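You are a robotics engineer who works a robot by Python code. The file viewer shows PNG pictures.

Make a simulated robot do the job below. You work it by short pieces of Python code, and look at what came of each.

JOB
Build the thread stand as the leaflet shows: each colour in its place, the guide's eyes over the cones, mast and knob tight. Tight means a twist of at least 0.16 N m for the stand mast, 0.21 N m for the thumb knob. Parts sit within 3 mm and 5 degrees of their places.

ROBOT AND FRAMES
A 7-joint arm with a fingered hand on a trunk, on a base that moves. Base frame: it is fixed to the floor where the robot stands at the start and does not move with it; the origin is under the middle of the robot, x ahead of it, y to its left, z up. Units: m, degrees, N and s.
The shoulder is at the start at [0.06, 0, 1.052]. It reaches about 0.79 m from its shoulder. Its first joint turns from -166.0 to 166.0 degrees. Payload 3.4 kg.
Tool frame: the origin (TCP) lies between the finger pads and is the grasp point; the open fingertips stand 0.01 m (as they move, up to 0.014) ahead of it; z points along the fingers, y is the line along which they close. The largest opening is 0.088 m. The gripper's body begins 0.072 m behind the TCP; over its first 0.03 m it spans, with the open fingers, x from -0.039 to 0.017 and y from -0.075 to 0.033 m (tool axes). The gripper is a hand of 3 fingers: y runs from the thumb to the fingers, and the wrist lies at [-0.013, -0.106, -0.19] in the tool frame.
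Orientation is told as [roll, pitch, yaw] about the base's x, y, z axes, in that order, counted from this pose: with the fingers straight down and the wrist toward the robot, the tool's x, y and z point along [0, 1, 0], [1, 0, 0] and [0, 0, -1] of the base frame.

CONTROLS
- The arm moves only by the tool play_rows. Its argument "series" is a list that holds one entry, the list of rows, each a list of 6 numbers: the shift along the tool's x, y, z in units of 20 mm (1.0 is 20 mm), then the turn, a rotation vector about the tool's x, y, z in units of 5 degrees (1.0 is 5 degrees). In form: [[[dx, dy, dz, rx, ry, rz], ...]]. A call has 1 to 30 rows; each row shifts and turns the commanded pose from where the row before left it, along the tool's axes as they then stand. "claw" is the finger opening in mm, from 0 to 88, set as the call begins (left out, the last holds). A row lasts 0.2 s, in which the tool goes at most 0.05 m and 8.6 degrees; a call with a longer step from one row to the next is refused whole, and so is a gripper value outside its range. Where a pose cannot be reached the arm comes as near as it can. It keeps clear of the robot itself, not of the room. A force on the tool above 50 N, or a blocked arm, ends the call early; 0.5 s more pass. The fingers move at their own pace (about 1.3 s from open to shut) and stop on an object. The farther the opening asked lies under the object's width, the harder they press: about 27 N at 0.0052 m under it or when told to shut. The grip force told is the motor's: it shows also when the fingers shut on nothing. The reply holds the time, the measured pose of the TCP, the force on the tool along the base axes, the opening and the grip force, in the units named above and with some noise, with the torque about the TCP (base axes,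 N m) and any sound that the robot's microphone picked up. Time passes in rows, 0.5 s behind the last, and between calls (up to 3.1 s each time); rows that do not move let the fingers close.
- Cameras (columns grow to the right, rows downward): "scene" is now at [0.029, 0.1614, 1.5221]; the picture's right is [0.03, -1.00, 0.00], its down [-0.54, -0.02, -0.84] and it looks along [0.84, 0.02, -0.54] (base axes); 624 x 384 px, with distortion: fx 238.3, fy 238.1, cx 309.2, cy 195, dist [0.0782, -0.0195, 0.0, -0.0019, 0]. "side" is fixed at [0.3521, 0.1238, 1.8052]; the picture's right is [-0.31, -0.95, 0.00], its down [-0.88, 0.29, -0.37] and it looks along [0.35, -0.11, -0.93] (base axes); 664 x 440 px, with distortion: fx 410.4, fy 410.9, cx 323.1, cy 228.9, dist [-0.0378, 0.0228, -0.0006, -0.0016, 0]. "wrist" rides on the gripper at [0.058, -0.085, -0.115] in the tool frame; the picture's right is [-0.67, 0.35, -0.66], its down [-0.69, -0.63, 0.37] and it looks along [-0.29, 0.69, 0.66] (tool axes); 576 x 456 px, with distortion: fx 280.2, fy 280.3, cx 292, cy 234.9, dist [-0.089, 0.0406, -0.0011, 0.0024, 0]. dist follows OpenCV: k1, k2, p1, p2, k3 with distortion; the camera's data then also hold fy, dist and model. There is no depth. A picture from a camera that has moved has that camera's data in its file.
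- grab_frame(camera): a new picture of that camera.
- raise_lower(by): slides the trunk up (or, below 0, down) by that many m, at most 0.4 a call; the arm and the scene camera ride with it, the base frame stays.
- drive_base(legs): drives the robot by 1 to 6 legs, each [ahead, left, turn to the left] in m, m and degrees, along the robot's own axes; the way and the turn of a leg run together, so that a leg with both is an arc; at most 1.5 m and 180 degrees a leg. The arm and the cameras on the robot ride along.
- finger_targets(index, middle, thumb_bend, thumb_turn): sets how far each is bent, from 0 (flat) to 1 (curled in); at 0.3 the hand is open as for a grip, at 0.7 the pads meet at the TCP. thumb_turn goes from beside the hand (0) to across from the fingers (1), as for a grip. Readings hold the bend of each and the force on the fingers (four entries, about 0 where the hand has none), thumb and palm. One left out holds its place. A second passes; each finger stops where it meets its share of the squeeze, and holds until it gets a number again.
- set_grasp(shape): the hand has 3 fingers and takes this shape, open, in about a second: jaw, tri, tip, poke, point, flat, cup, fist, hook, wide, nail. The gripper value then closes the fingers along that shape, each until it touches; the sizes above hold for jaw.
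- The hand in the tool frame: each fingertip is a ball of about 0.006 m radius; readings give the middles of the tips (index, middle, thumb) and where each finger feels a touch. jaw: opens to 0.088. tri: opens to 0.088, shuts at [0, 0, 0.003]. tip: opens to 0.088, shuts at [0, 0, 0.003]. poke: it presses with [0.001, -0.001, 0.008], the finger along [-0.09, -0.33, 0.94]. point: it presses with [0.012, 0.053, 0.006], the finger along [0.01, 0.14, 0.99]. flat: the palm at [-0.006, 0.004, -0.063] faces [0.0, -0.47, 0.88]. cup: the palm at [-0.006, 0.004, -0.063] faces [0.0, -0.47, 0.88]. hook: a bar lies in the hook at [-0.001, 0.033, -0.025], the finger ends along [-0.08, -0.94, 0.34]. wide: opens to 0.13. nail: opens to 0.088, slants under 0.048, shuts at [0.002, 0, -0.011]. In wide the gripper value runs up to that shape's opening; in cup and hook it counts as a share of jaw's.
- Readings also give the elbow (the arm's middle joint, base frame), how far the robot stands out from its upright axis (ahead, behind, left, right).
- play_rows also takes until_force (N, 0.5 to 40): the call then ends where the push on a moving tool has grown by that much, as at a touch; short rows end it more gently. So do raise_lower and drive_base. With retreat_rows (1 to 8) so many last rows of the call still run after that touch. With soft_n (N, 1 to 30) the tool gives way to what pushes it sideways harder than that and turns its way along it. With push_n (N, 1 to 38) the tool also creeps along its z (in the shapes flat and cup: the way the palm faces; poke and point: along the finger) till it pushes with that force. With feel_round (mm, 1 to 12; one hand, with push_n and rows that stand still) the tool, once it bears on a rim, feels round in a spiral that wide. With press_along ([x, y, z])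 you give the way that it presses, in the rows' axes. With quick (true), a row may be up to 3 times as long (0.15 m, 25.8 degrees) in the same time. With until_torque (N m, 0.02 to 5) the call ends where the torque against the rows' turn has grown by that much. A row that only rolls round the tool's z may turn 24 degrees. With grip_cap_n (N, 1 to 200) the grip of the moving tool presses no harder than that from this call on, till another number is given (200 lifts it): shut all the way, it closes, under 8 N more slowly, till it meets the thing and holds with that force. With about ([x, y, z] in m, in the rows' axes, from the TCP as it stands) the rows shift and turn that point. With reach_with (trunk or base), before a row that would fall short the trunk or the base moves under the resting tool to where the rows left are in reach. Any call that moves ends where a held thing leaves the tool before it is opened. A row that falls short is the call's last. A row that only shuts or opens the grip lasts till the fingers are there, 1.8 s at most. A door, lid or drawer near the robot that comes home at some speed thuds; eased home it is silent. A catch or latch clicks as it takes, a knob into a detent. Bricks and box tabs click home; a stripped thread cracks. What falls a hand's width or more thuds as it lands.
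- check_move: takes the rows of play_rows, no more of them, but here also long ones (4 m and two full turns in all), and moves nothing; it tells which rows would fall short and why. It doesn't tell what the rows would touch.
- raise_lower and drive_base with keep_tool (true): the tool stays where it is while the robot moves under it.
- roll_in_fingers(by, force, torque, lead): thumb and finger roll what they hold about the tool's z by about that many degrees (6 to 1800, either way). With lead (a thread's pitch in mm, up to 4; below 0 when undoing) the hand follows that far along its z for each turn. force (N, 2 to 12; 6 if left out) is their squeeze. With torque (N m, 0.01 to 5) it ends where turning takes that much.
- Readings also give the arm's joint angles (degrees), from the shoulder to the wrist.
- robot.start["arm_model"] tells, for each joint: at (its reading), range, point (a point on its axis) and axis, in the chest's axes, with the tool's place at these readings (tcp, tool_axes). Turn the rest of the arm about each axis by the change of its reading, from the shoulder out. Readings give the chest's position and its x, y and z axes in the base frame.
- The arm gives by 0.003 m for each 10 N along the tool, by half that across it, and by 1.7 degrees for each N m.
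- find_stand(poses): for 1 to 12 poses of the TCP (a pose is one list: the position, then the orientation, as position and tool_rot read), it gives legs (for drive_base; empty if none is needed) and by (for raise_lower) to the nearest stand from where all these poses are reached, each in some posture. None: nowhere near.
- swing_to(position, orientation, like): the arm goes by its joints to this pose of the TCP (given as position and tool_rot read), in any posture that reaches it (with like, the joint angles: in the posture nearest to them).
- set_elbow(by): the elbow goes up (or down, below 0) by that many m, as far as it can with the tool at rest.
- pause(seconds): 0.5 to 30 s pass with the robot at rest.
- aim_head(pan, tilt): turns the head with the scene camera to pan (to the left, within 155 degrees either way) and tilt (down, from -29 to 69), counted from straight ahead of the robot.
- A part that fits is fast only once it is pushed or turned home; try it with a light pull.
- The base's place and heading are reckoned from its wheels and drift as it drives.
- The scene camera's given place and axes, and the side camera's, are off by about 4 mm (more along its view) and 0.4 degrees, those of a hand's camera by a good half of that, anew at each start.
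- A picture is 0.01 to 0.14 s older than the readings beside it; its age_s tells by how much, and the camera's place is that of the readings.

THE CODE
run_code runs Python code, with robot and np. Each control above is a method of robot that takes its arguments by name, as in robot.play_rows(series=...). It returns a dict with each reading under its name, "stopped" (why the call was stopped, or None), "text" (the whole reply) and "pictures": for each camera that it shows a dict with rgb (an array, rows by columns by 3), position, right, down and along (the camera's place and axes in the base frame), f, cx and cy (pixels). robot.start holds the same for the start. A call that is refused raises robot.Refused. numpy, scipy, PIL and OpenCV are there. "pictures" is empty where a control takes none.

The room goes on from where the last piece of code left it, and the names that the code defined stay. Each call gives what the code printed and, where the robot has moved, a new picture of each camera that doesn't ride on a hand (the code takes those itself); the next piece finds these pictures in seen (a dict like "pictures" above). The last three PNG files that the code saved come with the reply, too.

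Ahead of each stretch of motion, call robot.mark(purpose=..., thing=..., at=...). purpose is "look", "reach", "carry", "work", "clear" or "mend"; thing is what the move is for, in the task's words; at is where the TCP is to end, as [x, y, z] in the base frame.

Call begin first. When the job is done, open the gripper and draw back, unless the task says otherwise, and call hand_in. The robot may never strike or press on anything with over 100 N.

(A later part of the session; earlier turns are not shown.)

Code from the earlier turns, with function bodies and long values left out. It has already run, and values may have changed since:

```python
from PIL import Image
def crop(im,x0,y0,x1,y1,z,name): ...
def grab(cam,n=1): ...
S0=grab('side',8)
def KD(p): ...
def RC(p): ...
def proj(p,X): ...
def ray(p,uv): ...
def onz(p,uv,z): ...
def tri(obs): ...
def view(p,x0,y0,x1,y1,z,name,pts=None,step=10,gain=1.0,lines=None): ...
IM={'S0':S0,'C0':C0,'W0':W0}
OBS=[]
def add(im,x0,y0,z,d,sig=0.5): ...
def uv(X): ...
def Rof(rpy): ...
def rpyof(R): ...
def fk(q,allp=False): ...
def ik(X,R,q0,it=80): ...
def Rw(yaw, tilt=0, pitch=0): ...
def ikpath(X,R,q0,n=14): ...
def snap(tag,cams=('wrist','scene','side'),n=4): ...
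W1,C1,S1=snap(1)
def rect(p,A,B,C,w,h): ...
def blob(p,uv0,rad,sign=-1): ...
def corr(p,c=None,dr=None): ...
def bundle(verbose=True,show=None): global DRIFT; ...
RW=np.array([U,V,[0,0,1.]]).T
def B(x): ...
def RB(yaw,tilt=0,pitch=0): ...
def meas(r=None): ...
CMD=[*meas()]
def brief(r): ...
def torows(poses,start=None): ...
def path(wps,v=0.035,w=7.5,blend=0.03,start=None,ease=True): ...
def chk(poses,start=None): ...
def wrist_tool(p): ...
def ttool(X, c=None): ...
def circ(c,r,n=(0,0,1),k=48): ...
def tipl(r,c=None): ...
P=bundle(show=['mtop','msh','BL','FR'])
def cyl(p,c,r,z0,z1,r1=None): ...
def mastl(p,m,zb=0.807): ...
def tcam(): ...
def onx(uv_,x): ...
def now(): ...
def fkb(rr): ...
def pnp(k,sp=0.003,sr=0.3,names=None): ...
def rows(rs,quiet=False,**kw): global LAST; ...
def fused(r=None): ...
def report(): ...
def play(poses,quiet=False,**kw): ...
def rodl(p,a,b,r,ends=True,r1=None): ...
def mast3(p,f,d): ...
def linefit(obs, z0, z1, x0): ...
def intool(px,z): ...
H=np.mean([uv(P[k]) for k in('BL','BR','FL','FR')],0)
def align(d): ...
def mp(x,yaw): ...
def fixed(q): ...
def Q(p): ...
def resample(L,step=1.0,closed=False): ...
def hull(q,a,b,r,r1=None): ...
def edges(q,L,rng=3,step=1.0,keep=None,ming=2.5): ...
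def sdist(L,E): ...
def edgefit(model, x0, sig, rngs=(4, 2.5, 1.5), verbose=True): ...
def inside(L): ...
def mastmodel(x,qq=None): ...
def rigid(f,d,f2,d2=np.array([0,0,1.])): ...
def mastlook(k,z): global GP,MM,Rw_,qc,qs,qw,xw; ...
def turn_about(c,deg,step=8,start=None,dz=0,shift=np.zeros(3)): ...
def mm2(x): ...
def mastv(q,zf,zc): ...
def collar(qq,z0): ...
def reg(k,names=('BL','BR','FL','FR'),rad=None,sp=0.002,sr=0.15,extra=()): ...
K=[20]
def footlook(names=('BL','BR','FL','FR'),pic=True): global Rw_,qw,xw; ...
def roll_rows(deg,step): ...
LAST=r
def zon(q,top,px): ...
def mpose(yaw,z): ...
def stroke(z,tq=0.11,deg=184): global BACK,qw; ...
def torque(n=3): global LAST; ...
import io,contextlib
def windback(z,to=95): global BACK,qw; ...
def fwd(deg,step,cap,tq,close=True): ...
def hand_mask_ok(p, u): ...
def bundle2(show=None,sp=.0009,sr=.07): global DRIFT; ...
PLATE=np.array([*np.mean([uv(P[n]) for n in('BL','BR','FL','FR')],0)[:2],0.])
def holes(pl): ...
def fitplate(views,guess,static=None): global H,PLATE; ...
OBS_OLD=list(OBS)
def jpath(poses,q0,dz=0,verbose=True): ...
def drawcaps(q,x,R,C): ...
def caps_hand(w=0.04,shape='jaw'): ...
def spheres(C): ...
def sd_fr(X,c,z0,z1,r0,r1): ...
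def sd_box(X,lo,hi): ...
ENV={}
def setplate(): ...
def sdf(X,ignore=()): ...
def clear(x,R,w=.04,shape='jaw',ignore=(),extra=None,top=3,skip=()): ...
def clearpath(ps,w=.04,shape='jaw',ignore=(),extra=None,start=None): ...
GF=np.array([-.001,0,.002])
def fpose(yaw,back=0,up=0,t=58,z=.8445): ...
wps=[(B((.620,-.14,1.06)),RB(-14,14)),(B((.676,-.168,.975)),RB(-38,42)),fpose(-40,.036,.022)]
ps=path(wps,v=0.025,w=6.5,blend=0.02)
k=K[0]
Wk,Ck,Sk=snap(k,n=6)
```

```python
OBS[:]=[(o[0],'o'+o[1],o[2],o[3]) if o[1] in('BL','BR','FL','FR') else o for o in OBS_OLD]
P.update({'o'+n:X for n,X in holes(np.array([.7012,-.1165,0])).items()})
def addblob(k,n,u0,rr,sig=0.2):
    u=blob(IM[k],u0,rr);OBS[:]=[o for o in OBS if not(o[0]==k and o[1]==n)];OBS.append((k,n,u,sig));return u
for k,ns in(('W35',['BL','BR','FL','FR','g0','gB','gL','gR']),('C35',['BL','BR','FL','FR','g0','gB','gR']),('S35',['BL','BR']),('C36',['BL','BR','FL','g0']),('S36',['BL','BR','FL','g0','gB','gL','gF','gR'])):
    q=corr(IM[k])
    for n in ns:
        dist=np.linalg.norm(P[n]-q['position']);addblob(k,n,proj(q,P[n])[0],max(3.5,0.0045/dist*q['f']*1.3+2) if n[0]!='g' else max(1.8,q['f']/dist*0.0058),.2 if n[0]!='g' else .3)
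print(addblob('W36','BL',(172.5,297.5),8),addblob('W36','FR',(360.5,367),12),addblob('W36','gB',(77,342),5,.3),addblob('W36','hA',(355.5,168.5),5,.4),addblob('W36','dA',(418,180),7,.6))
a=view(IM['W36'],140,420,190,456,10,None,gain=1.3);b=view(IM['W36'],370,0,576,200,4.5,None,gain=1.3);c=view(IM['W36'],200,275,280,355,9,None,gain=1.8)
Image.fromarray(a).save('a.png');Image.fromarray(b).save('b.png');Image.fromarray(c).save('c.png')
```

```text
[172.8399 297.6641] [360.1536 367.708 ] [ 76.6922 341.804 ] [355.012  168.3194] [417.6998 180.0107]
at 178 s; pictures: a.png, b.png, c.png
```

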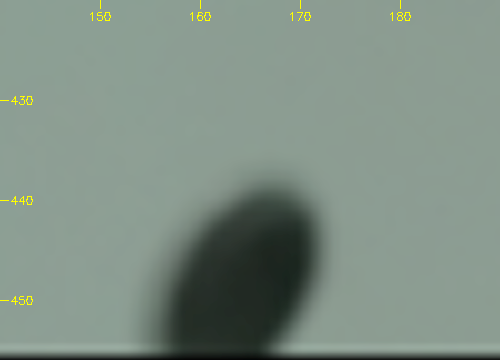

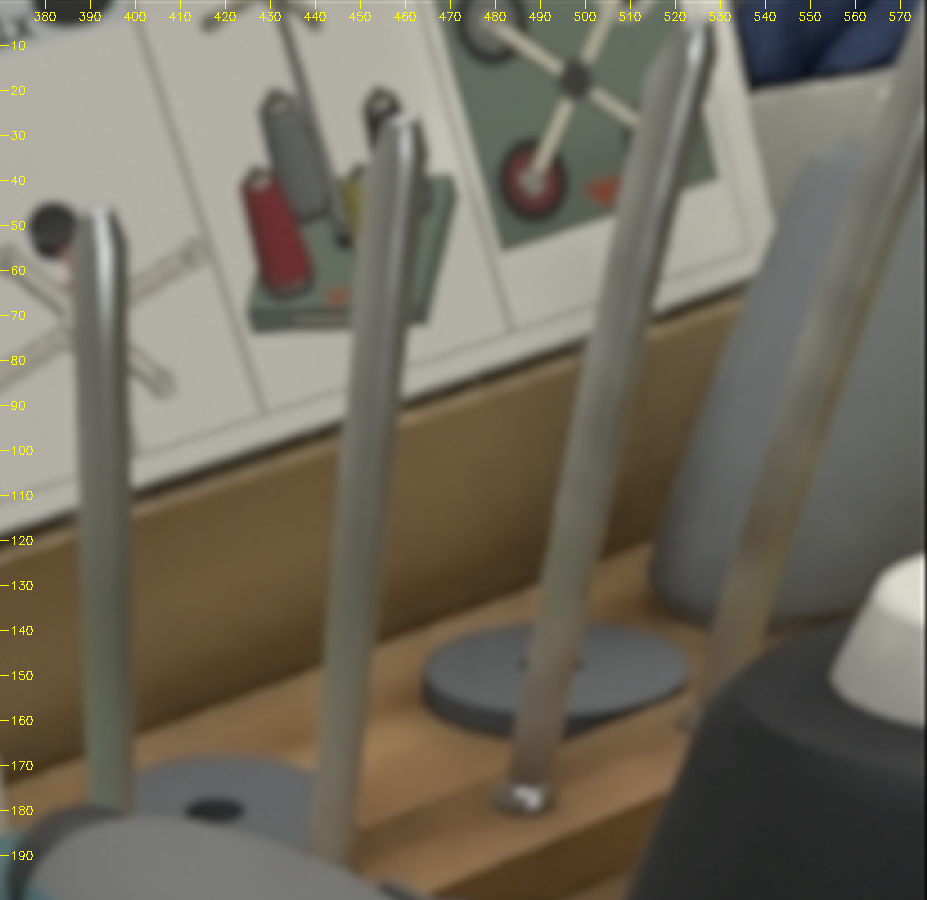

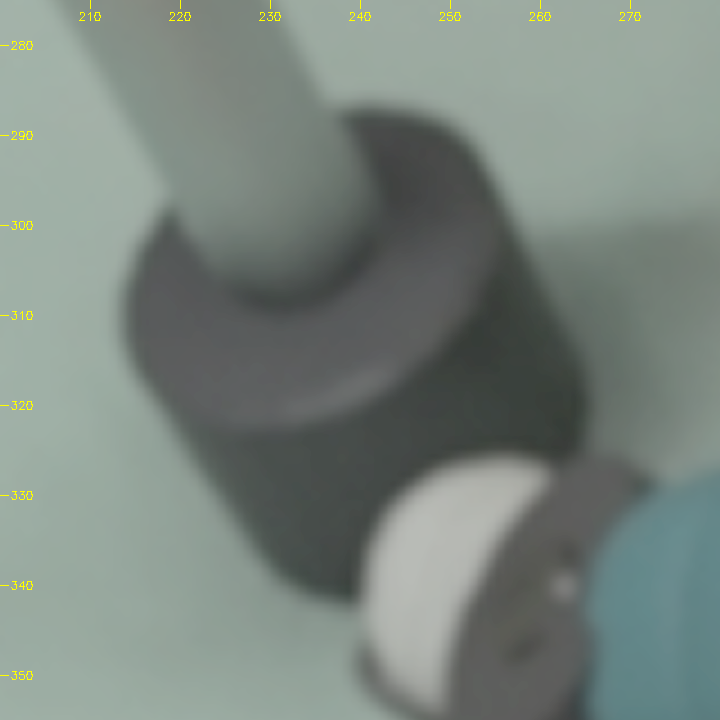

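```python
add('W36',0,0,1,dict(FL=(164.1,448.8),p1=(392.3,46.5),p2=(459.3,26),dB=(493,147.6)),0.7)
for i,o in enumerate(OBS):
    if o[1] in('p1','p2','p3','p4') and o[0]!='W36': OBS[i]=(o[0],o[1],o[2],0.8)
bundle2(show=['BL','BR','FL','FR','g0','hA','hB','dA','dB','p1','p2','black','oFL'])
```

```text
rms 0.44279671754058453 drift [ 5.8144 -1.1433] -0.13510317159887802
side [-1.2545  0.5203 -4.452 ] [-0.1212 -0.0574  0.0474] sd [2.2015 2.3141 1.8808] [0.1282 0.1266 0.1119]
scene [ 0.2492  2.183  -4.3594] [ 0.364  -0.2456  0.6334] sd [1.7204 1.8469 1.7103] [0.1204 0.1144 0.0962]
wrist [-1.2418 -0.5932  6.1825] [-0.0568 -0.0462 -0.0733] sd [0.7099 0.6958 0.8335] [0.0791 0.075  0.0855]
BL [ 0.7611 -0.0671  0.8248] moved [ 0.1  0.  -3.2] sd [0.5 0.5 1.2] 6
BR [ 0.7579 -0.1777  0.8224] moved [ 0.9 -0.8 -5.6] sd [1.  0.4 2.1] 5
FL [ 0.6515 -0.0629  0.8244] moved [ 0.1  0.1 -3.6] sd [0.5 0.4 1.3] 5
FR [ 0.6471 -0.1728  0.8241] moved [-0.1 -0.  -3.9] sd [0.8 0.4 1.7] 3
black [ 0.6418 -0.2817  0.9177] moved [ 0.1 -0.1 -2.8] sd [1.4 0.6 1.9] 5
dA [ 0.7991 -0.3293  0.8167] moved [-0.6 -0.1 -2.6] sd [1.7 0.7 1.8] 6
dB [ 0.8045 -0.4389  0.816 ] moved [ 0.2 -0.1 -3.5] sd [0.9 0.7 1.5] 7
g0 [0.7122 0.0782 0.8161] moved [ 0.1  0.1 -3.1] sd [0.5 0.6 1.2] 20
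hA [ 0.8139 -0.2657  0.8476] moved [-0.1  0.1 -2.5] sd [0.6 0.5 1.2] 16
hB [ 0.7111 -0.258   0.8473] moved [-0.  -0.1 -2.8] sd [0.5 0.4 1.2] 16
oFL [ 0.6463 -0.0615  0.8252] moved [-0.   0.1 -2.8] sd [0.4 0.3 1.1] 23
p1 [ 0.7462 -0.2643  0.9531] moved [-2.5  0.9 -0.2] sd [1.3 0.6 1.2] 7
p2 [ 0.7462 -0.3133  0.9533] moved [-0.3  0.8 -1.5] sd [1.7 0.8 1.2] 5
at 178 s; pictures: none, as the robot has not moved
```

```python
FT={'W1':robot.start['fingertips'],'W3':[[0.0,0.0259,0.0029],[-0.0007,-0.0274,0.0028]],'W23':[[.005,.0235,.003],[-.009,.0245,.003],[.0002,-.025,.0025]],'W19':[[-0.0003,0.0146,0.0032],[-0.0004,-0.0149,0.0014]],'W36':LAST['fingertips'],'W9':[[0.005,0.0229,0.0032],[-0.009,0.0238,0.0028],[0.0001,-0.0244,0.0023]]}
print(LAST['fingertips'])
o=[]
for k in('W1','W36','W9','W19'):
    o.append(view(IM[k],212,210,332,410,3.6,None,lines=tipl({'fingertips':FT[k]}),gain=1.4,step=20))
Image.fromarray(np.hstack(o)).save('a.png')
```

```text
[[0.0048, 0.0289, 0.0042], [-0.0095, 0.0292, 0.0036], [0.0004, -0.0306, 0.0026]]
at 178 s; pictures: a.png
```

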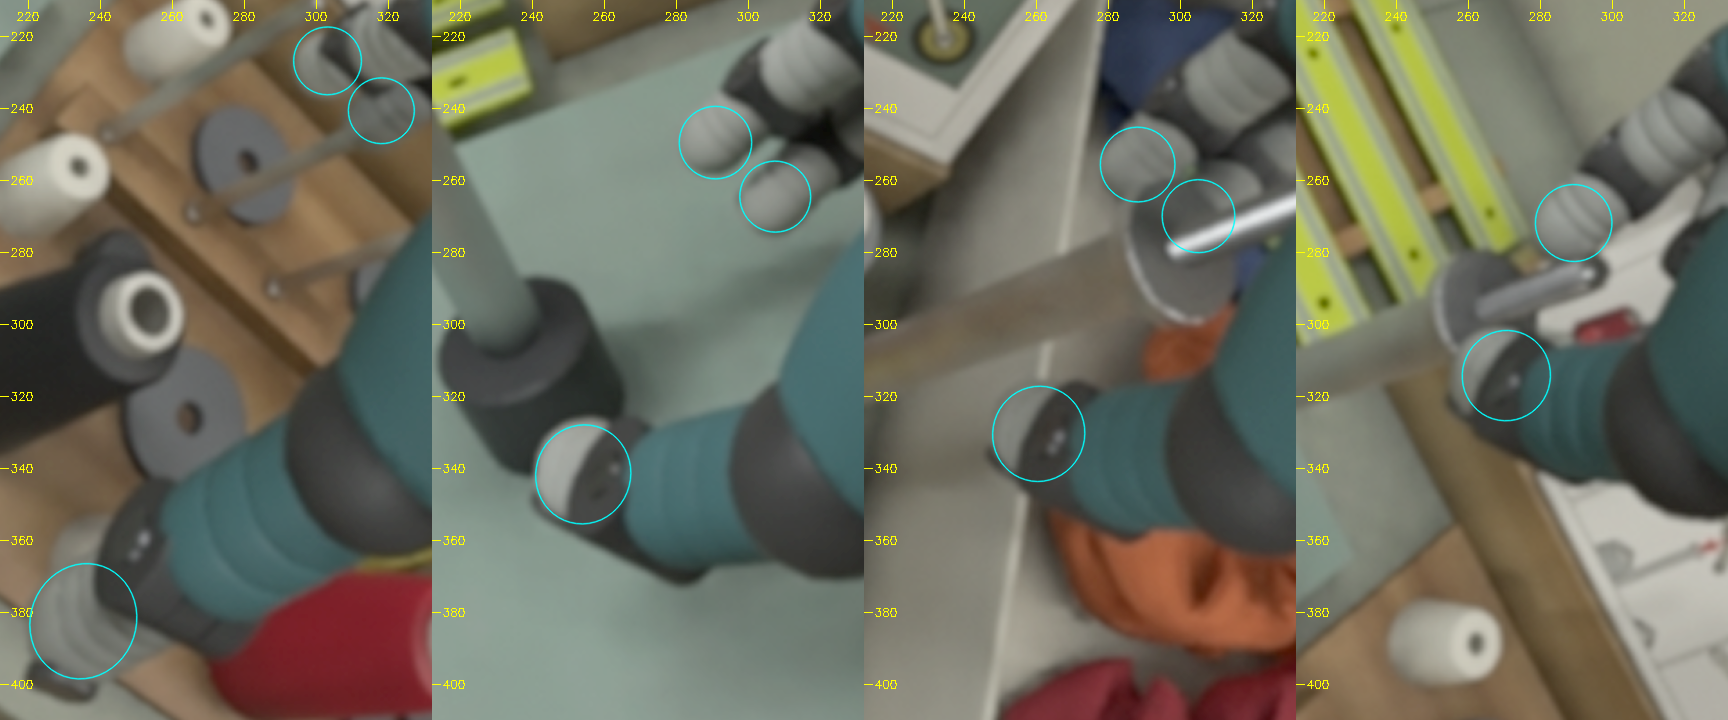

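```python
PZ=0.8250;TZ=0.807
def setenv():
    ENV['table']=('box',[.56,-1.5,.77],[1.1,1.5,.803]);ENV['tray']=('box',[.588,-.555,.80],[.857,-.235,TZ])
    ENV['rack']=('box',[.734,-.437,.80],[.760,-.243,.826])
    for n in('black','grey','yellow','red'): ENV[n]=('fr',uv(P[n]),TZ,.919,.028,.018)
    for n in('hA','hB','hC','hD'): ENV[n]=('fr',uv(P[n]),TZ,.8475,.016,.012)
    for n in('dA','dB','dC','dD'): ENV[n]=('fr',uv(P[n]),TZ,.8165,.029,.029)
    for n in('p1','p2','p3','p4'): ENV[n]=('fr',uv(P[n]),TZ,.954,.004,.004)
    ENV['guide']=('fr',uv(P['g0']),.80,.817,.085,.085)
setenv()
fitplate([('W35',['BL','BR','FL','FR','g0','gB','gL','gR']),('C35',['BL','BR','FL','FR','g0','gB']),('S36',['BL','BR','FL'])],PLATE);setplate()
q,xw,Rw_=pnp('W36',sp=.0012,sr=.1);qw=fixed(q)
def mm3(x):
    f=B([H[0]+x[0],H[1]+x[1],x[2]]);d=np.array([0,0,1.])
    rod=hull(qw,f+x[3]*d,f+.1*d,.006);ins=inside(rod)
    keep=lambda u:ins(u) and not(u[0]>238 and u[1]>323)
    return [(qw,hull(qw,f,f+x[3]*d,x[4]),keep,1.0)]
x,E=edgefit(mm3,[0,0,.828,.0218,.0137],[.0003,.0003,.005,.002,.0005]);print('gap',x[2]-PZ)
view(qw,200,275,280,355,9,'a.png',lines=[mm3(x)[0][1],proj(qw,circ(B(H),x[4]))],pts=E[0],gain=1.8)
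```

```text
plate [ 0.7041 -0.1199] -2.1726059888859286 res [  0.8   0.2  -0.1   0.1  -0.4   0.1  -0.   -0.2   0.2   0.1  -0.2  -0.1  -0.4   0.1   0.1  -0.4   0.1  -0.7  -0.5   0.4   0.2   0.2  -0.1  -0.1  -0.2   0.7
   1.6 -12.8   0.2   0.5  -0.3  -0.1   0.1  -0.4]
W36 shift mm [ 1.4404 -0.2045  0.4226] rot [0.0332 0.0564 0.035 ] res [-0.   1.  -0.5 -1.5 -0.2  0.6  1.   0.5 -0.1  0.  -0.9  0.4  0.6  0.4  1.1  0.3  0.6 -0.1]
  tool [ 0.6811 -0.1502  0.868 ] [ 58.0864   0.0446 -40.0033]
edgefit [ 0.     -0.0003  0.8276  0.0217  0.0136] [(105, 0.07)]
gap 0.0026182041054158
at 178 s; pictures: a.png
```

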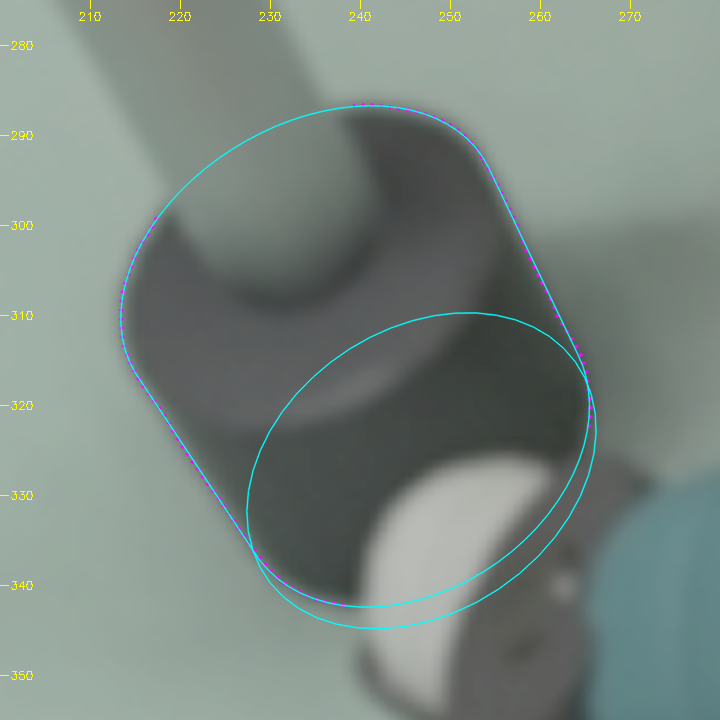

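```python
def fpose(yaw,back=0,up=0,t=58,z=.8415):
    R=RB(yaw,t);h=RB(yaw)[:,0];return (B([H[0],H[1],z])-R@GF-back*h+[0,0,up],R)
CMD[:]=xw,Rw_
ps=path([fpose(-37,.016,.006),fpose(-35)],v=0.012,blend=0.006);clearpath(ps,.046)
chk(ps+[fpose(y) for y in np.arange(-43,-140,-8)])
clearpath([fpose(y) for y in range(-35,-140,-8)],.028,ignore=('foot',),start=fpose(-35))
play(ps,claw=42)
def footlook2(pic=True):
    global qw,xw,Rw_
    K[0]+=1;k=K[0];snap(k,('wrist',),n=4);p=IM['W%d'%k]
    view(p,100,150,460,456,3.3,'a.png',pts=proj(corr(p),[P[n] for n in('BL','BR','FL','FR')]),lines=mastv(Q(p),.8276,1.095)[:1]+tipl(LAST),gain=1.5,step=20)
footlook2()
```

```text
clearance [(2.7, 'plate', 'tip', 4), (8.0, 'foot', 'tip', 4), (16.5, 'mast', 'tip', 3), (24.7, 'table', 'tip', 4), (35.6, 'black', 'palm', 0)]
18 every row is in reach
fingertips at the last pose, as now bent (base frame): [[0.682, 0.153, 0.846], [0.674, 0.156, 0.834], [0.703, 0.208, 0.843]]
clearance [(2.7, 'plate', 'tip', 0), (8.4, 'mast', 'tip', 0), (24.7, 'table', 'tip', 0), (50.5, 'guide', 'flange', 13), (56.0, 'hB', 'palm', 0)]
t 179.6 uv [ 0.7031 -0.1189  0.8413] rot [ 57.8   0.3 -35.1] F [-0.4 -0.   0.6] T [-0.019  0.031  0.03 ] w 0.0418 gf 0.0 ff [0.0, 0.0, 0.0, 0.2, 0.0, 0.0] q [26.0, 45.4, 32.8, 132.5, -3.3, -54.0, 44.8] stopped: None
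   | joints allow a turn about the tool's z of: [50.0, -300.0]
    cam [ 0.7043 -0.1202  0.8422] [ 57.76   0.28 -35.14]    fk [ 0.7045 -0.1205  0.8437] [ 57.84   0.37 -35.16]    fused [ 0.704  -0.1199  0.8424] [ 57.8    0.32 -35.14]
    aim [ 0.7034 -0.1209  0.8434]
at 180 s; pictures: scene, side, a.png
```

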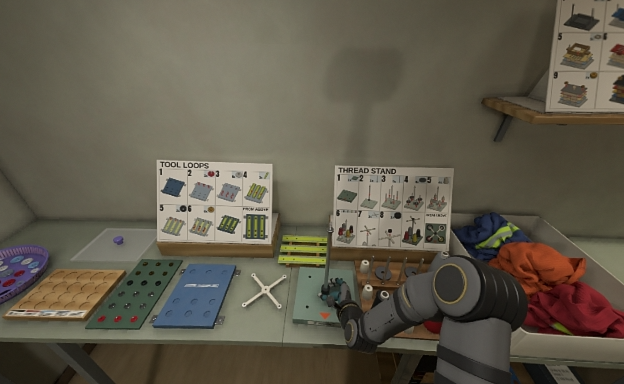

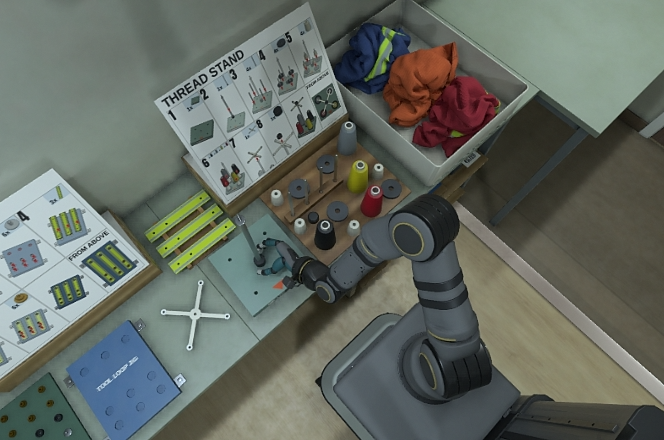

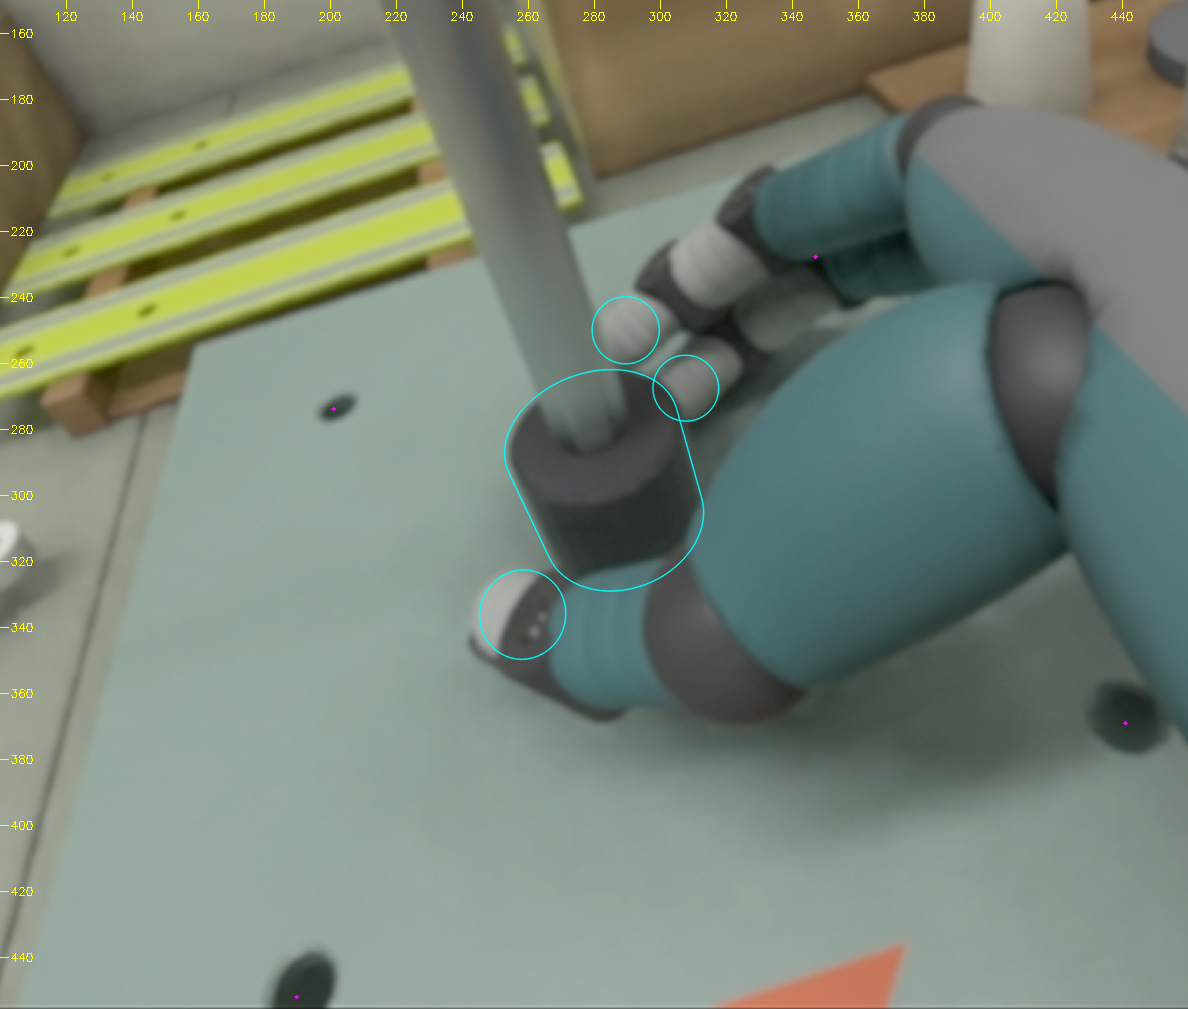

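```python
AXD=RB(-35,58).T@np.array([0,0,-1.])
def vrows(deg,step=8.4,ax=None):
    ax=AXD if ax is None else ax
    n=int(np.ceil(abs(deg)/step+0.45));w=np.ones(n);w[-1]=0.55
    return [[0,0,0,*(ax*a/5)] for a in w/w.sum()*deg]
def say(t,r): print(t,uv(CMD[0]+CMD[1]@GF),rpyof(RW.T@CMD[1]).round(1),'F',(RW.T@np.array(r['ft_force'])).round(1),'T',r['ft_torque'],'w',r['gripper_width'],r['finger forces'],r['fingertips'],r['stopped'])
robot.mark(purpose='work',thing='stand mast',at=fpose(-135)[0].round(3).tolist())
r=rows([[0]*6]+vrows(100),about=GF.tolist(),claw=0,grip_cap_n=14,until_torque=0.11,quiet=True);say('fwd',r)
print(r['joint angles'],r.get('touch'))
footlook2()
```

```text
fwd [ 0.7088 -0.1171  0.8414] [ 58.3   0.4 -56.8] F [ 3.9  1.  -0.6] T [-0.01, -0.06, -0.04] w 0.0187 [7.3, 5.1, 0.0, 0.1, 10.9, 0.0] [[0.0053, 0.013, 0.003], [-0.0091, 0.0179, 0.0046], [0.0002, -0.0159, 0.0011]] stopped in row 6: the torque grew by the amount asked; the commanded pose is now the measured one
[15.3, 49.1, 37.8, 130.3, 30.1, -70.2, 39.6] [[0.0037, 0.0109, 0.0021], [-0.0099, 0.0135, 0.0021], [-0.0004, -0.0123, 0.0009]]
at 182 s; pictures: scene, side, a.png
```

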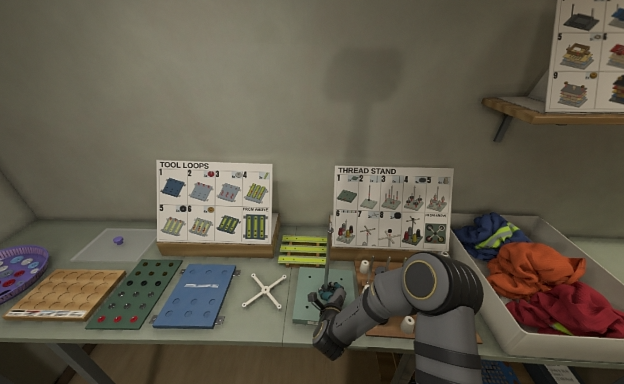

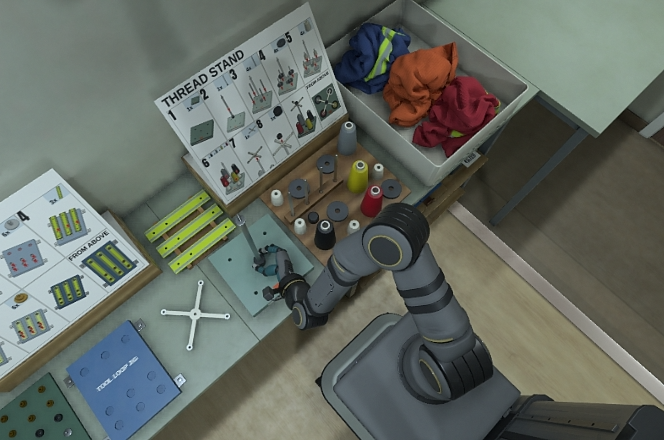

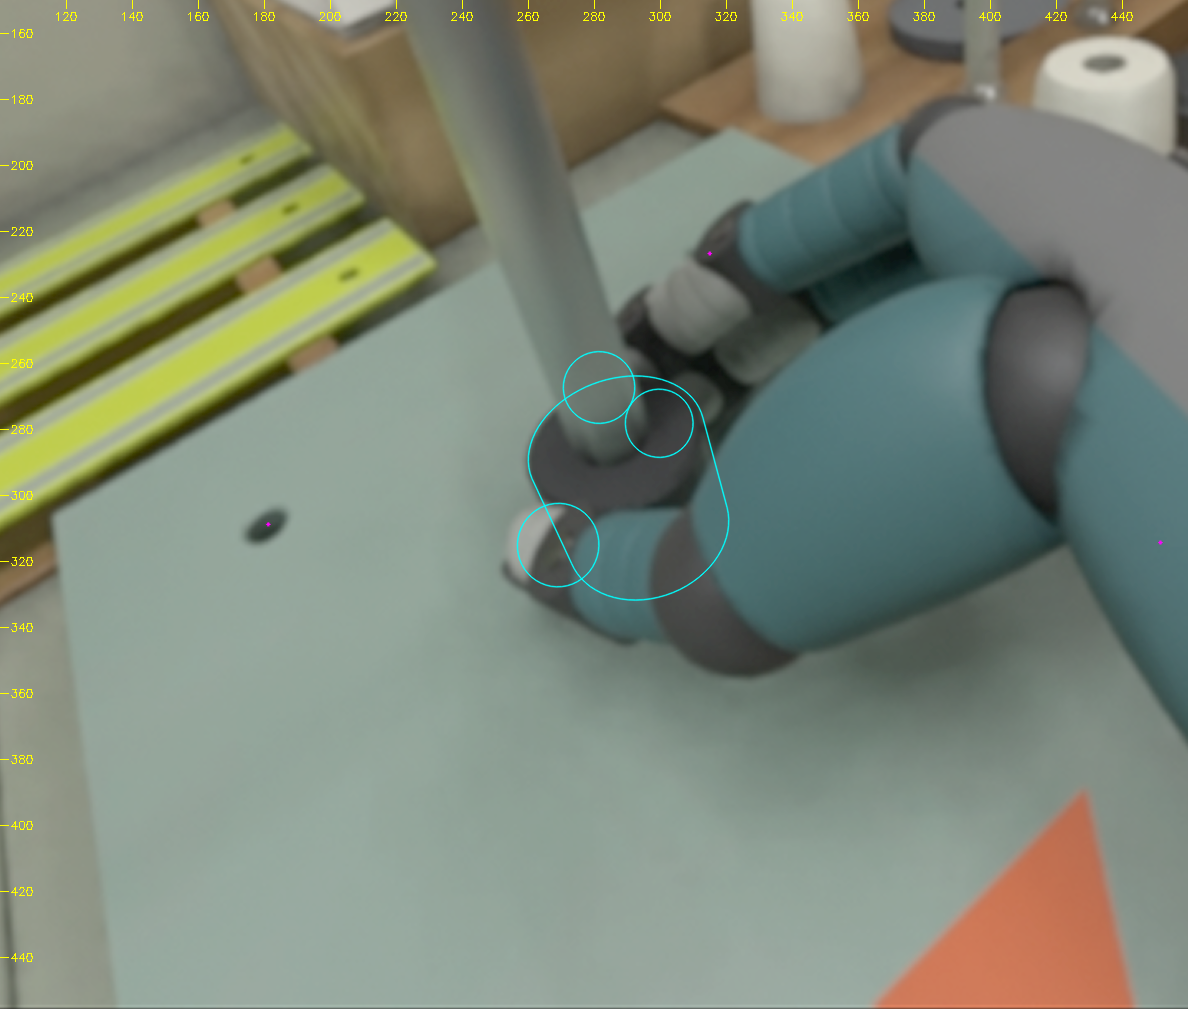

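```python
ab=CMD[1].T@(B([H[0],H[1],CMD[0][2]])-CMD[0]);print(ab)
r=rows(vrows(24,4),about=ab.tolist(),quiet=True);say('fwd',r)
torque(2);
```

```text
[-0.0022 -0.0002 -0.0036]
fwd [ 0.7113 -0.1178  0.8406] [ 58.    0.3 -79.7] F [ 9.8  2.  -2.5] T [-0.01, 0.02, 0.15] w 0.0182 [8.4, 5.3, 0.1, 0.0, 10.0, 0.1] [[0.0059, 0.0124, 0.0036], [-0.0085, 0.0172, 0.0043], [0.0002, -0.0159, 0.0011]] None
Tz [0.13, 0.1] mean [-0.02  -0.005  0.115] F [ 9.8  2.7 -3.1] [8.5, 5.3, 0.0, 0.1, 9.9, 0.0] [[0.0059, 0.0124, 0.0036], [-0.0085, 0.0172, 0.0043], [0.0002, -0.0159, 0.0011]] [[0.0045, 0.0131, -0.0033], [-0.0091, 0.0132, 0.0032], [-0.0011, -0.0125, 0.0002]]
at 185 s; pictures: scene, side
```

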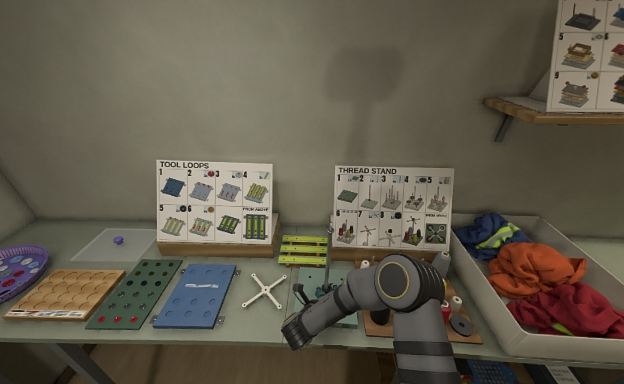

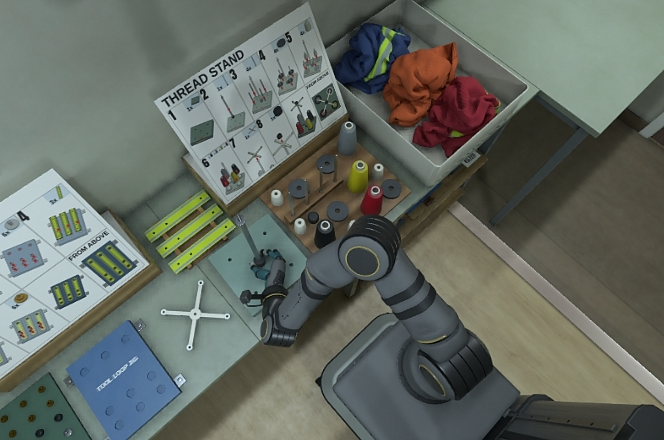

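```python
CMD[0]=CMD[0]-B([.0028,.0007,-.0008])
robot.mark(purpose='work',thing='stand mast',at=fpose(-45)[0].round(3).tolist())
ps=[tuple(CMD)]+path([fpose(-72,.001,.0005),fpose(-45,.001,.0005)],v=.02,w=8,blend=.003)
play(ps,claw=38)
footlook2();k=K[0];snap(k,('scene','side'),n=6)
a=view(IM['C%d'%k],285,255,365,335,8,None,pts=proj(corr(IM['C%d'%k]),[P[n] for n in('BL','BR','FL','FR')]),gain=1.3);b=view(IM['S%d'%k],220,220,300,300,8,None,pts=proj(corr(IM['S%d'%k]),[P[n] for n in('BL','BR','FL','FR')]),gain=1.3)
Image.fromarray(np.hstack([a,b])).save('b.png')
```

```text
t 189.1 uv [ 0.6999 -0.1226  0.8428] rot [ 57.9   0.1 -45.4] F [ 0.4 -0.2 -0.8] T [0.013 0.005 0.01 ] w 0.0362 gf 0.1 ff [0.0, 0.0, 0.0, 0.0, 0.0, 0.0] q [19.6, 45.2, 32.9, 134.0, 12.8, -62.0, 43.4] stopped: None
   | joints allow a turn about the tool's z of: [60.0, -290.0]
    cam [ 0.7016 -0.1245  0.8421] [ 57.79   0.02 -45.31]    fk [ 0.7002 -0.1227  0.8422] [ 57.84   0.14 -45.4 ]    fused [ 0.7006 -0.1233  0.8424] [ 57.84   0.09 -45.37]
    aim [ 0.7026 -0.1215  0.8439]
at 189 s; pictures: scene, side, a.png, b.png
```

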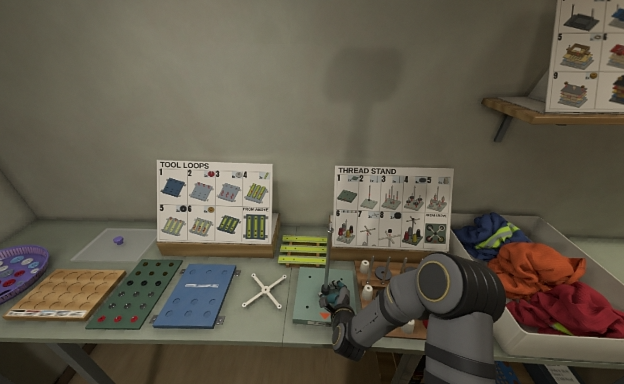

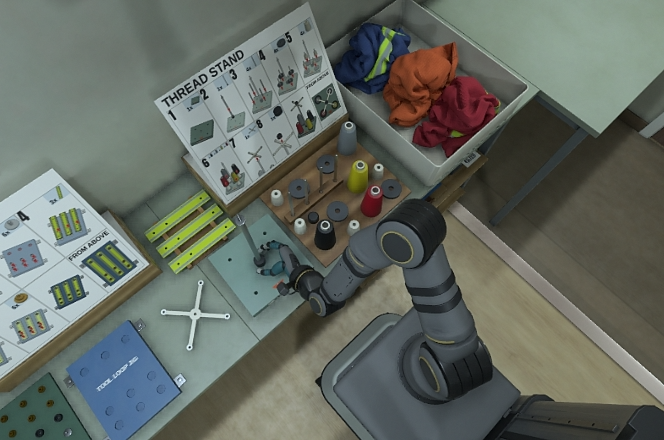

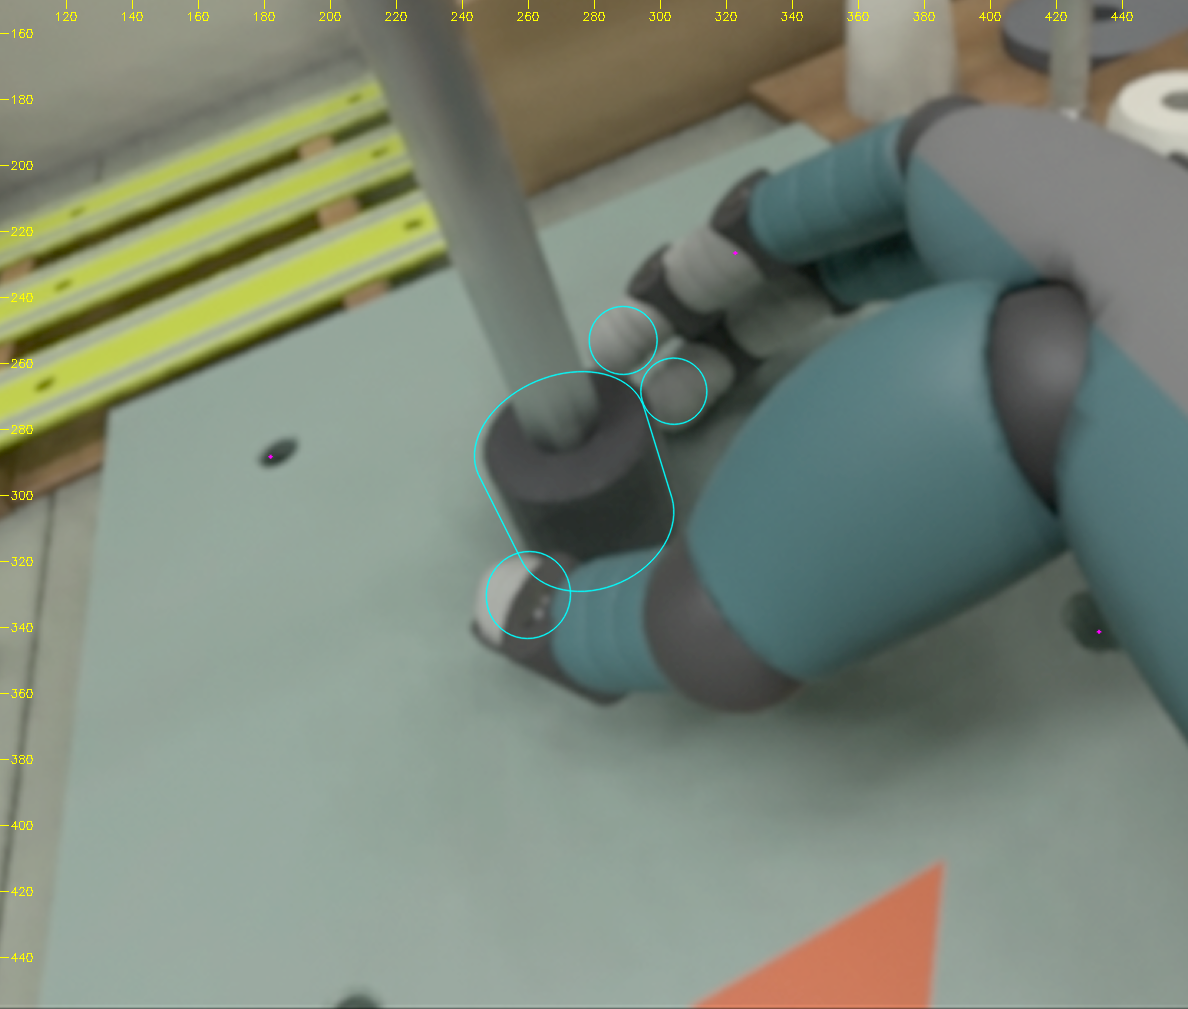

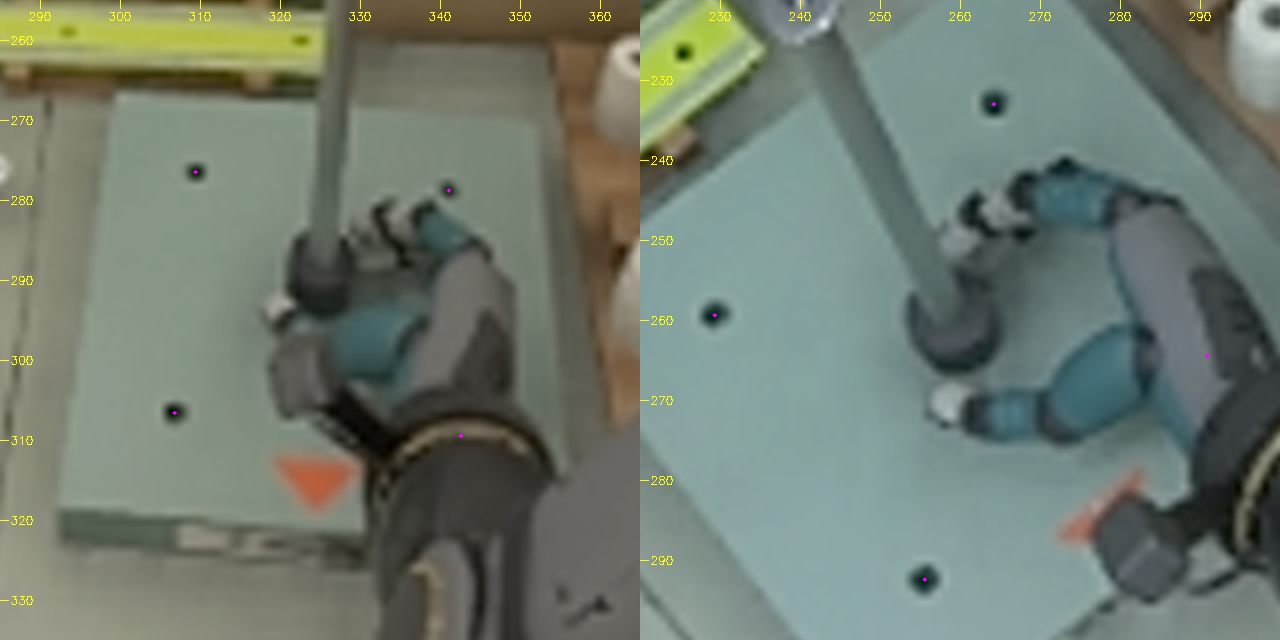

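```python
p=IM['W%d'%K[0]];qw=Q(p);xc,Rc=wrist_tool(p)
def mm4(x):
    f=B([H[0]+x[0],H[1]+x[1],x[2]]);d=np.array([0,0,1.])
    rod=hull(qw,f+.0217*d,f+.1*d,.006);ins=inside(rod)
    keep=lambda u:ins(u) and u[1]<312 and not(u[0]>284 and u[1]<280)
    return [(qw,hull(qw,f,f+.0217*d,.0136),keep,1.0)]
x,E=edgefit(mm4,[0,0,.8276],[.003,.003,.0008])
ax=B([H[0]+x[0],H[1]+x[1],.8405]);g=xc+Rc@np.array([-.001,0,.003])
print('axis - ball line: h,y',(ax-g)@RB(-45)[:,0],(ax-g)@RB(-45)[:,1],'z of ball line',g[2]-x[2]+.8276,LAST['fingertips'])
view(qw,230,240,330,350,8,'a.png',lines=[mm4(x)[0][1]]+tipl(LAST),pts=E[0],gain=1.6)
```

```text
edgefit [ 0.005  -0.0012  0.823 ] [(73, 0.17)]
axis - ball line: h,y 0.005712401616141946 0.002930731922271202 z of ball line 0.844195607179101 [[0.0053, 0.0248, 0.0032], [-0.0087, 0.0252, 0.0038], [0.0001, -0.0242, 0.0028]]
at 189 s; pictures: a.png
```

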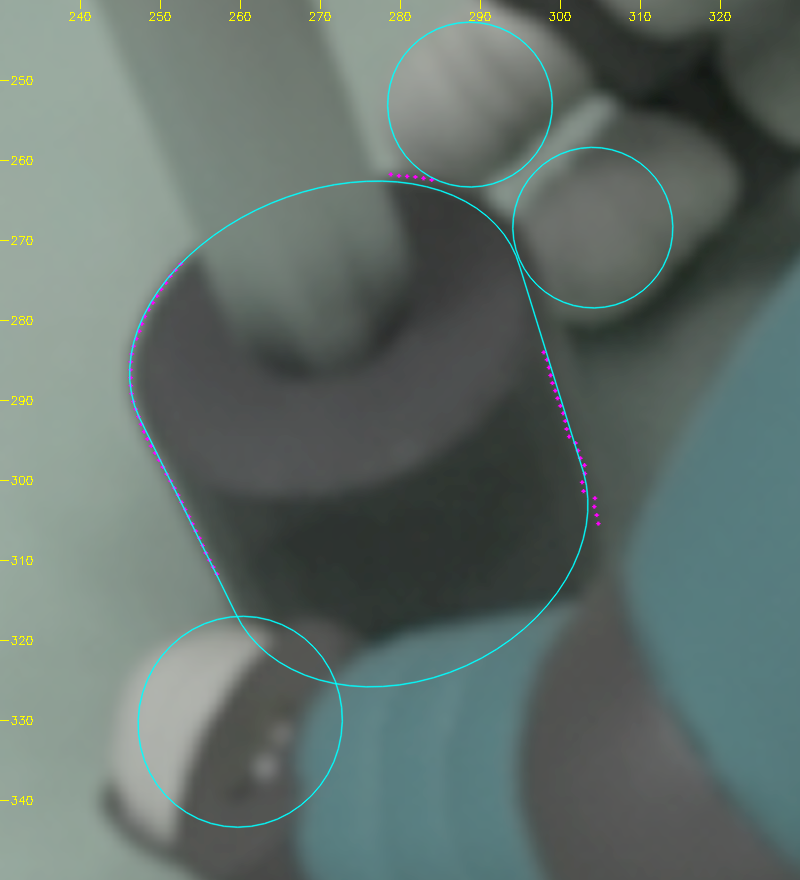

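```python
d=CMD[1].T@(RB(-45)[:,0]*0.0024+[0,0,.0003])
rows([[*(d/0.02),0,0,0]],claw=33,quiet=True);say('in',LAST)
r=rows([[0]*6],claw=0,grip_cap_n=27,quiet=True);say('grip',r)
r=rows([[0]*6,[0]*6]+vrows(18,3),about=GF.tolist(),quiet=True);say('fwd',r)
torque(2);
```

```text
in [ 0.703  -0.1199  0.8416] [ 57.9   0.  -45.3] F [-0.9 -0.5  0.2] T [0.0, 0.03, -0.01] w 0.033 [0.0, 0.0, 0.0, 0.1, 0.1, 0.0] [[0.0046, 0.0219, 0.0027], [-0.0085, 0.0234, 0.0041], [0.0003, -0.0229, 0.0022]] None
grip [ 0.7034 -0.1197  0.8423] [ 57.9  -0.1 -45.2] F [1.3 0.3 3.1] T [-0.01, -0.06, 0.14] w 0.0193 [21.6, 13.4, 0.0, 0.0, 26.8, 0.0] [[0.0009, 0.016, 0.0025], [-0.0093, 0.0173, 0.0023], [-0.0009, -0.0163, 0.0019]] None
fwd [ 0.7028 -0.1193  0.8425] [ 57.8   0.3 -62.5] F [0.5 0.9 2.9] T [-0.01, 0.05, 0.32] w 0.0188 [20.9, 9.7, 0.0, 0.0, 29.2, 0.0] [[0.001, 0.0152, 0.0029], [-0.0087, 0.0169, 0.0049], [-0.0033, -0.0159, 0.0024]] None
Tz [0.28, 0.29] mean [-0.01   0.05   0.285] F [0.3 0.8 3.4] [20.7, 9.8, 0.0, 0.1, 29.2, 0.1] [[0.001, 0.0152, 0.0029], [-0.0087, 0.0169, 0.0049], [-0.0033, -0.0159, 0.0024]] [[0.001, 0.0137, 0.0014], [-0.0083, 0.0139, 0.0052], [-0.0018, -0.0129, 0.0027]]
at 194 s; pictures: scene, side
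```

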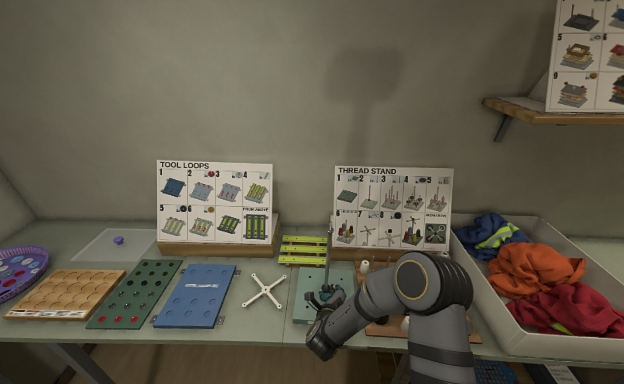

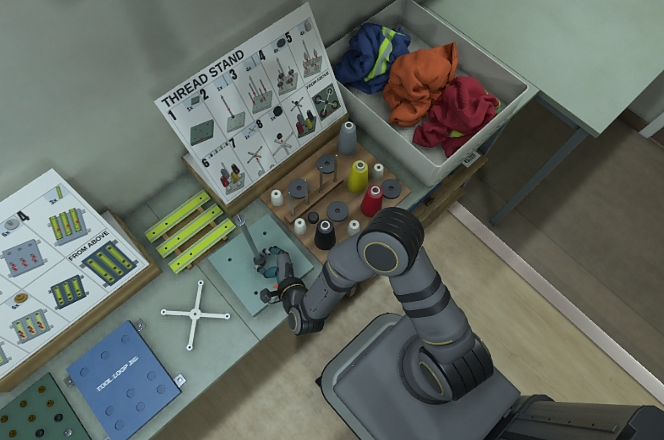

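```python
with contextlib.redirect_stdout(io.StringIO()):
    q3=fixed(pnp('W3',sp=.001,sr=.07)[0]);q4=fixed(pnp('W4',sp=.001,sr=.07)[0]);q0=fixed(pnp('W0',sp=.001,sr=.07)[0]);q36=fixed(pnp('W36',sp=.001,sr=.07)[0]);q1=fixed(pnp('W1',sp=.001,sr=.07)[0])
qs0=Q(S0);qc1=Q(C1)
def mt(x):
    M=[];Z=np.array([0,0,1.]);f=B([x[0],x[1],0])
    for q in(q3,q4):
        rod=hull(q,f+(x[2]+.0217)*Z,f+1.05*Z,.006);M.append((q,hull(q,f+x[2]*Z,f+(x[2]+.0217)*Z,.0136),inside(rod),1.))
    for q,a,b in((q3,.9,1.04),(q4,.9,1.04),(qs0,.93,1.05),(qc1,1.03,1.06),(q0,.97,1.05)):
        for L in rodl(q,f+a*Z,f+b*Z,.0059,False): M.append((q,L,None,.4))
    M.append((q3,hull(q3,f+(x[3]-.004)*Z,f+x[3]*Z,.0098),None,.7))
    return M
x,E=edgefit(mt,[.748,-.5105,.808,1.075],[.003,.003,.006,.006],rngs=(3,2,1.3))
print('mast on tray: foot',x[2],'collar',x[3],'len',x[3]-x[2])
# tray level from pad, holder and cone bottoms
def padm(x): return [(q,hull(q,B([x[0],x[1],x[2]]),B([x[0],x[1],x[3]]),x[4]),None,1.) for q in(q3,q4,q36)]
d=uv(P['dB']);xp,E=edgefit(padm,[d[0],d[1],.808,d[2],.029],[.001,.001,.004,.002,.002],rngs=(3,2,1.3))
with contextlib.redirect_stdout(io.StringIO()): q17=fixed(pnp('W17',sp=.001,sr=.07)[0]);q22=fixed(pnp('W22',sp=.001,sr=.07)[0]);q20=fixed(pnp('W20',sp=.001,sr=.07)[0])
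def holm(x): return [(q,hull(q,B([x[0],x[1],x[2]]),B([x[0],x[1],x[3]]),x[4],x[5]),None,1.) for q in(q0,q1,q17,q22,q20)]
d=uv(P['hB']);xh,E=edgefit(holm,[d[0],d[1],.807,d[2],.016,.012],[.001,.001,.004,.002,.002,.002],rngs=(3,2,1.3))
a=view(q36,450,120,540,180,7,None,lines=[padm(xp)[2][1]],gain=1.3);b=view(q1,195,235,255,295,7,None,lines=[holm(xh)[1][1]],gain=1.3);c=view(q4,115,310,175,370,7,None,lines=[mt(x)[1][1]],gain=1.5)
Image.fromarray(np.hstack([a,b,c])).save('a.png')
```

```text
edgefit [ 0.747  -0.5088  0.8154  1.0807] [(64, 0.23), (71, 0.21), (51, 0.42), (45, 0.25), (51, 0.25), (66, 0.41), (30, 0.13), (29, 0.12), (9, 0.13), (9, 0.41), (30, 0.35), (28, 0.37), (79, 0.57)]
mast on tray: foot 0.8153965436045937 collar 1.0807468500849895 len 0.2653503064803958
edgefit [ 0.8062 -0.439   0.8073  0.8157  0.0281] [(141, 0.22), (158, 0.3), (96, 0.2)]
edgefit [ 0.7111 -0.258   0.8081  0.847   0.017   0.0129] [(71, 0.27), (86, 0.2), (72, 0.22), (74, 0.22), (83, 0.16)]
at 194 s; pictures: a.png
```

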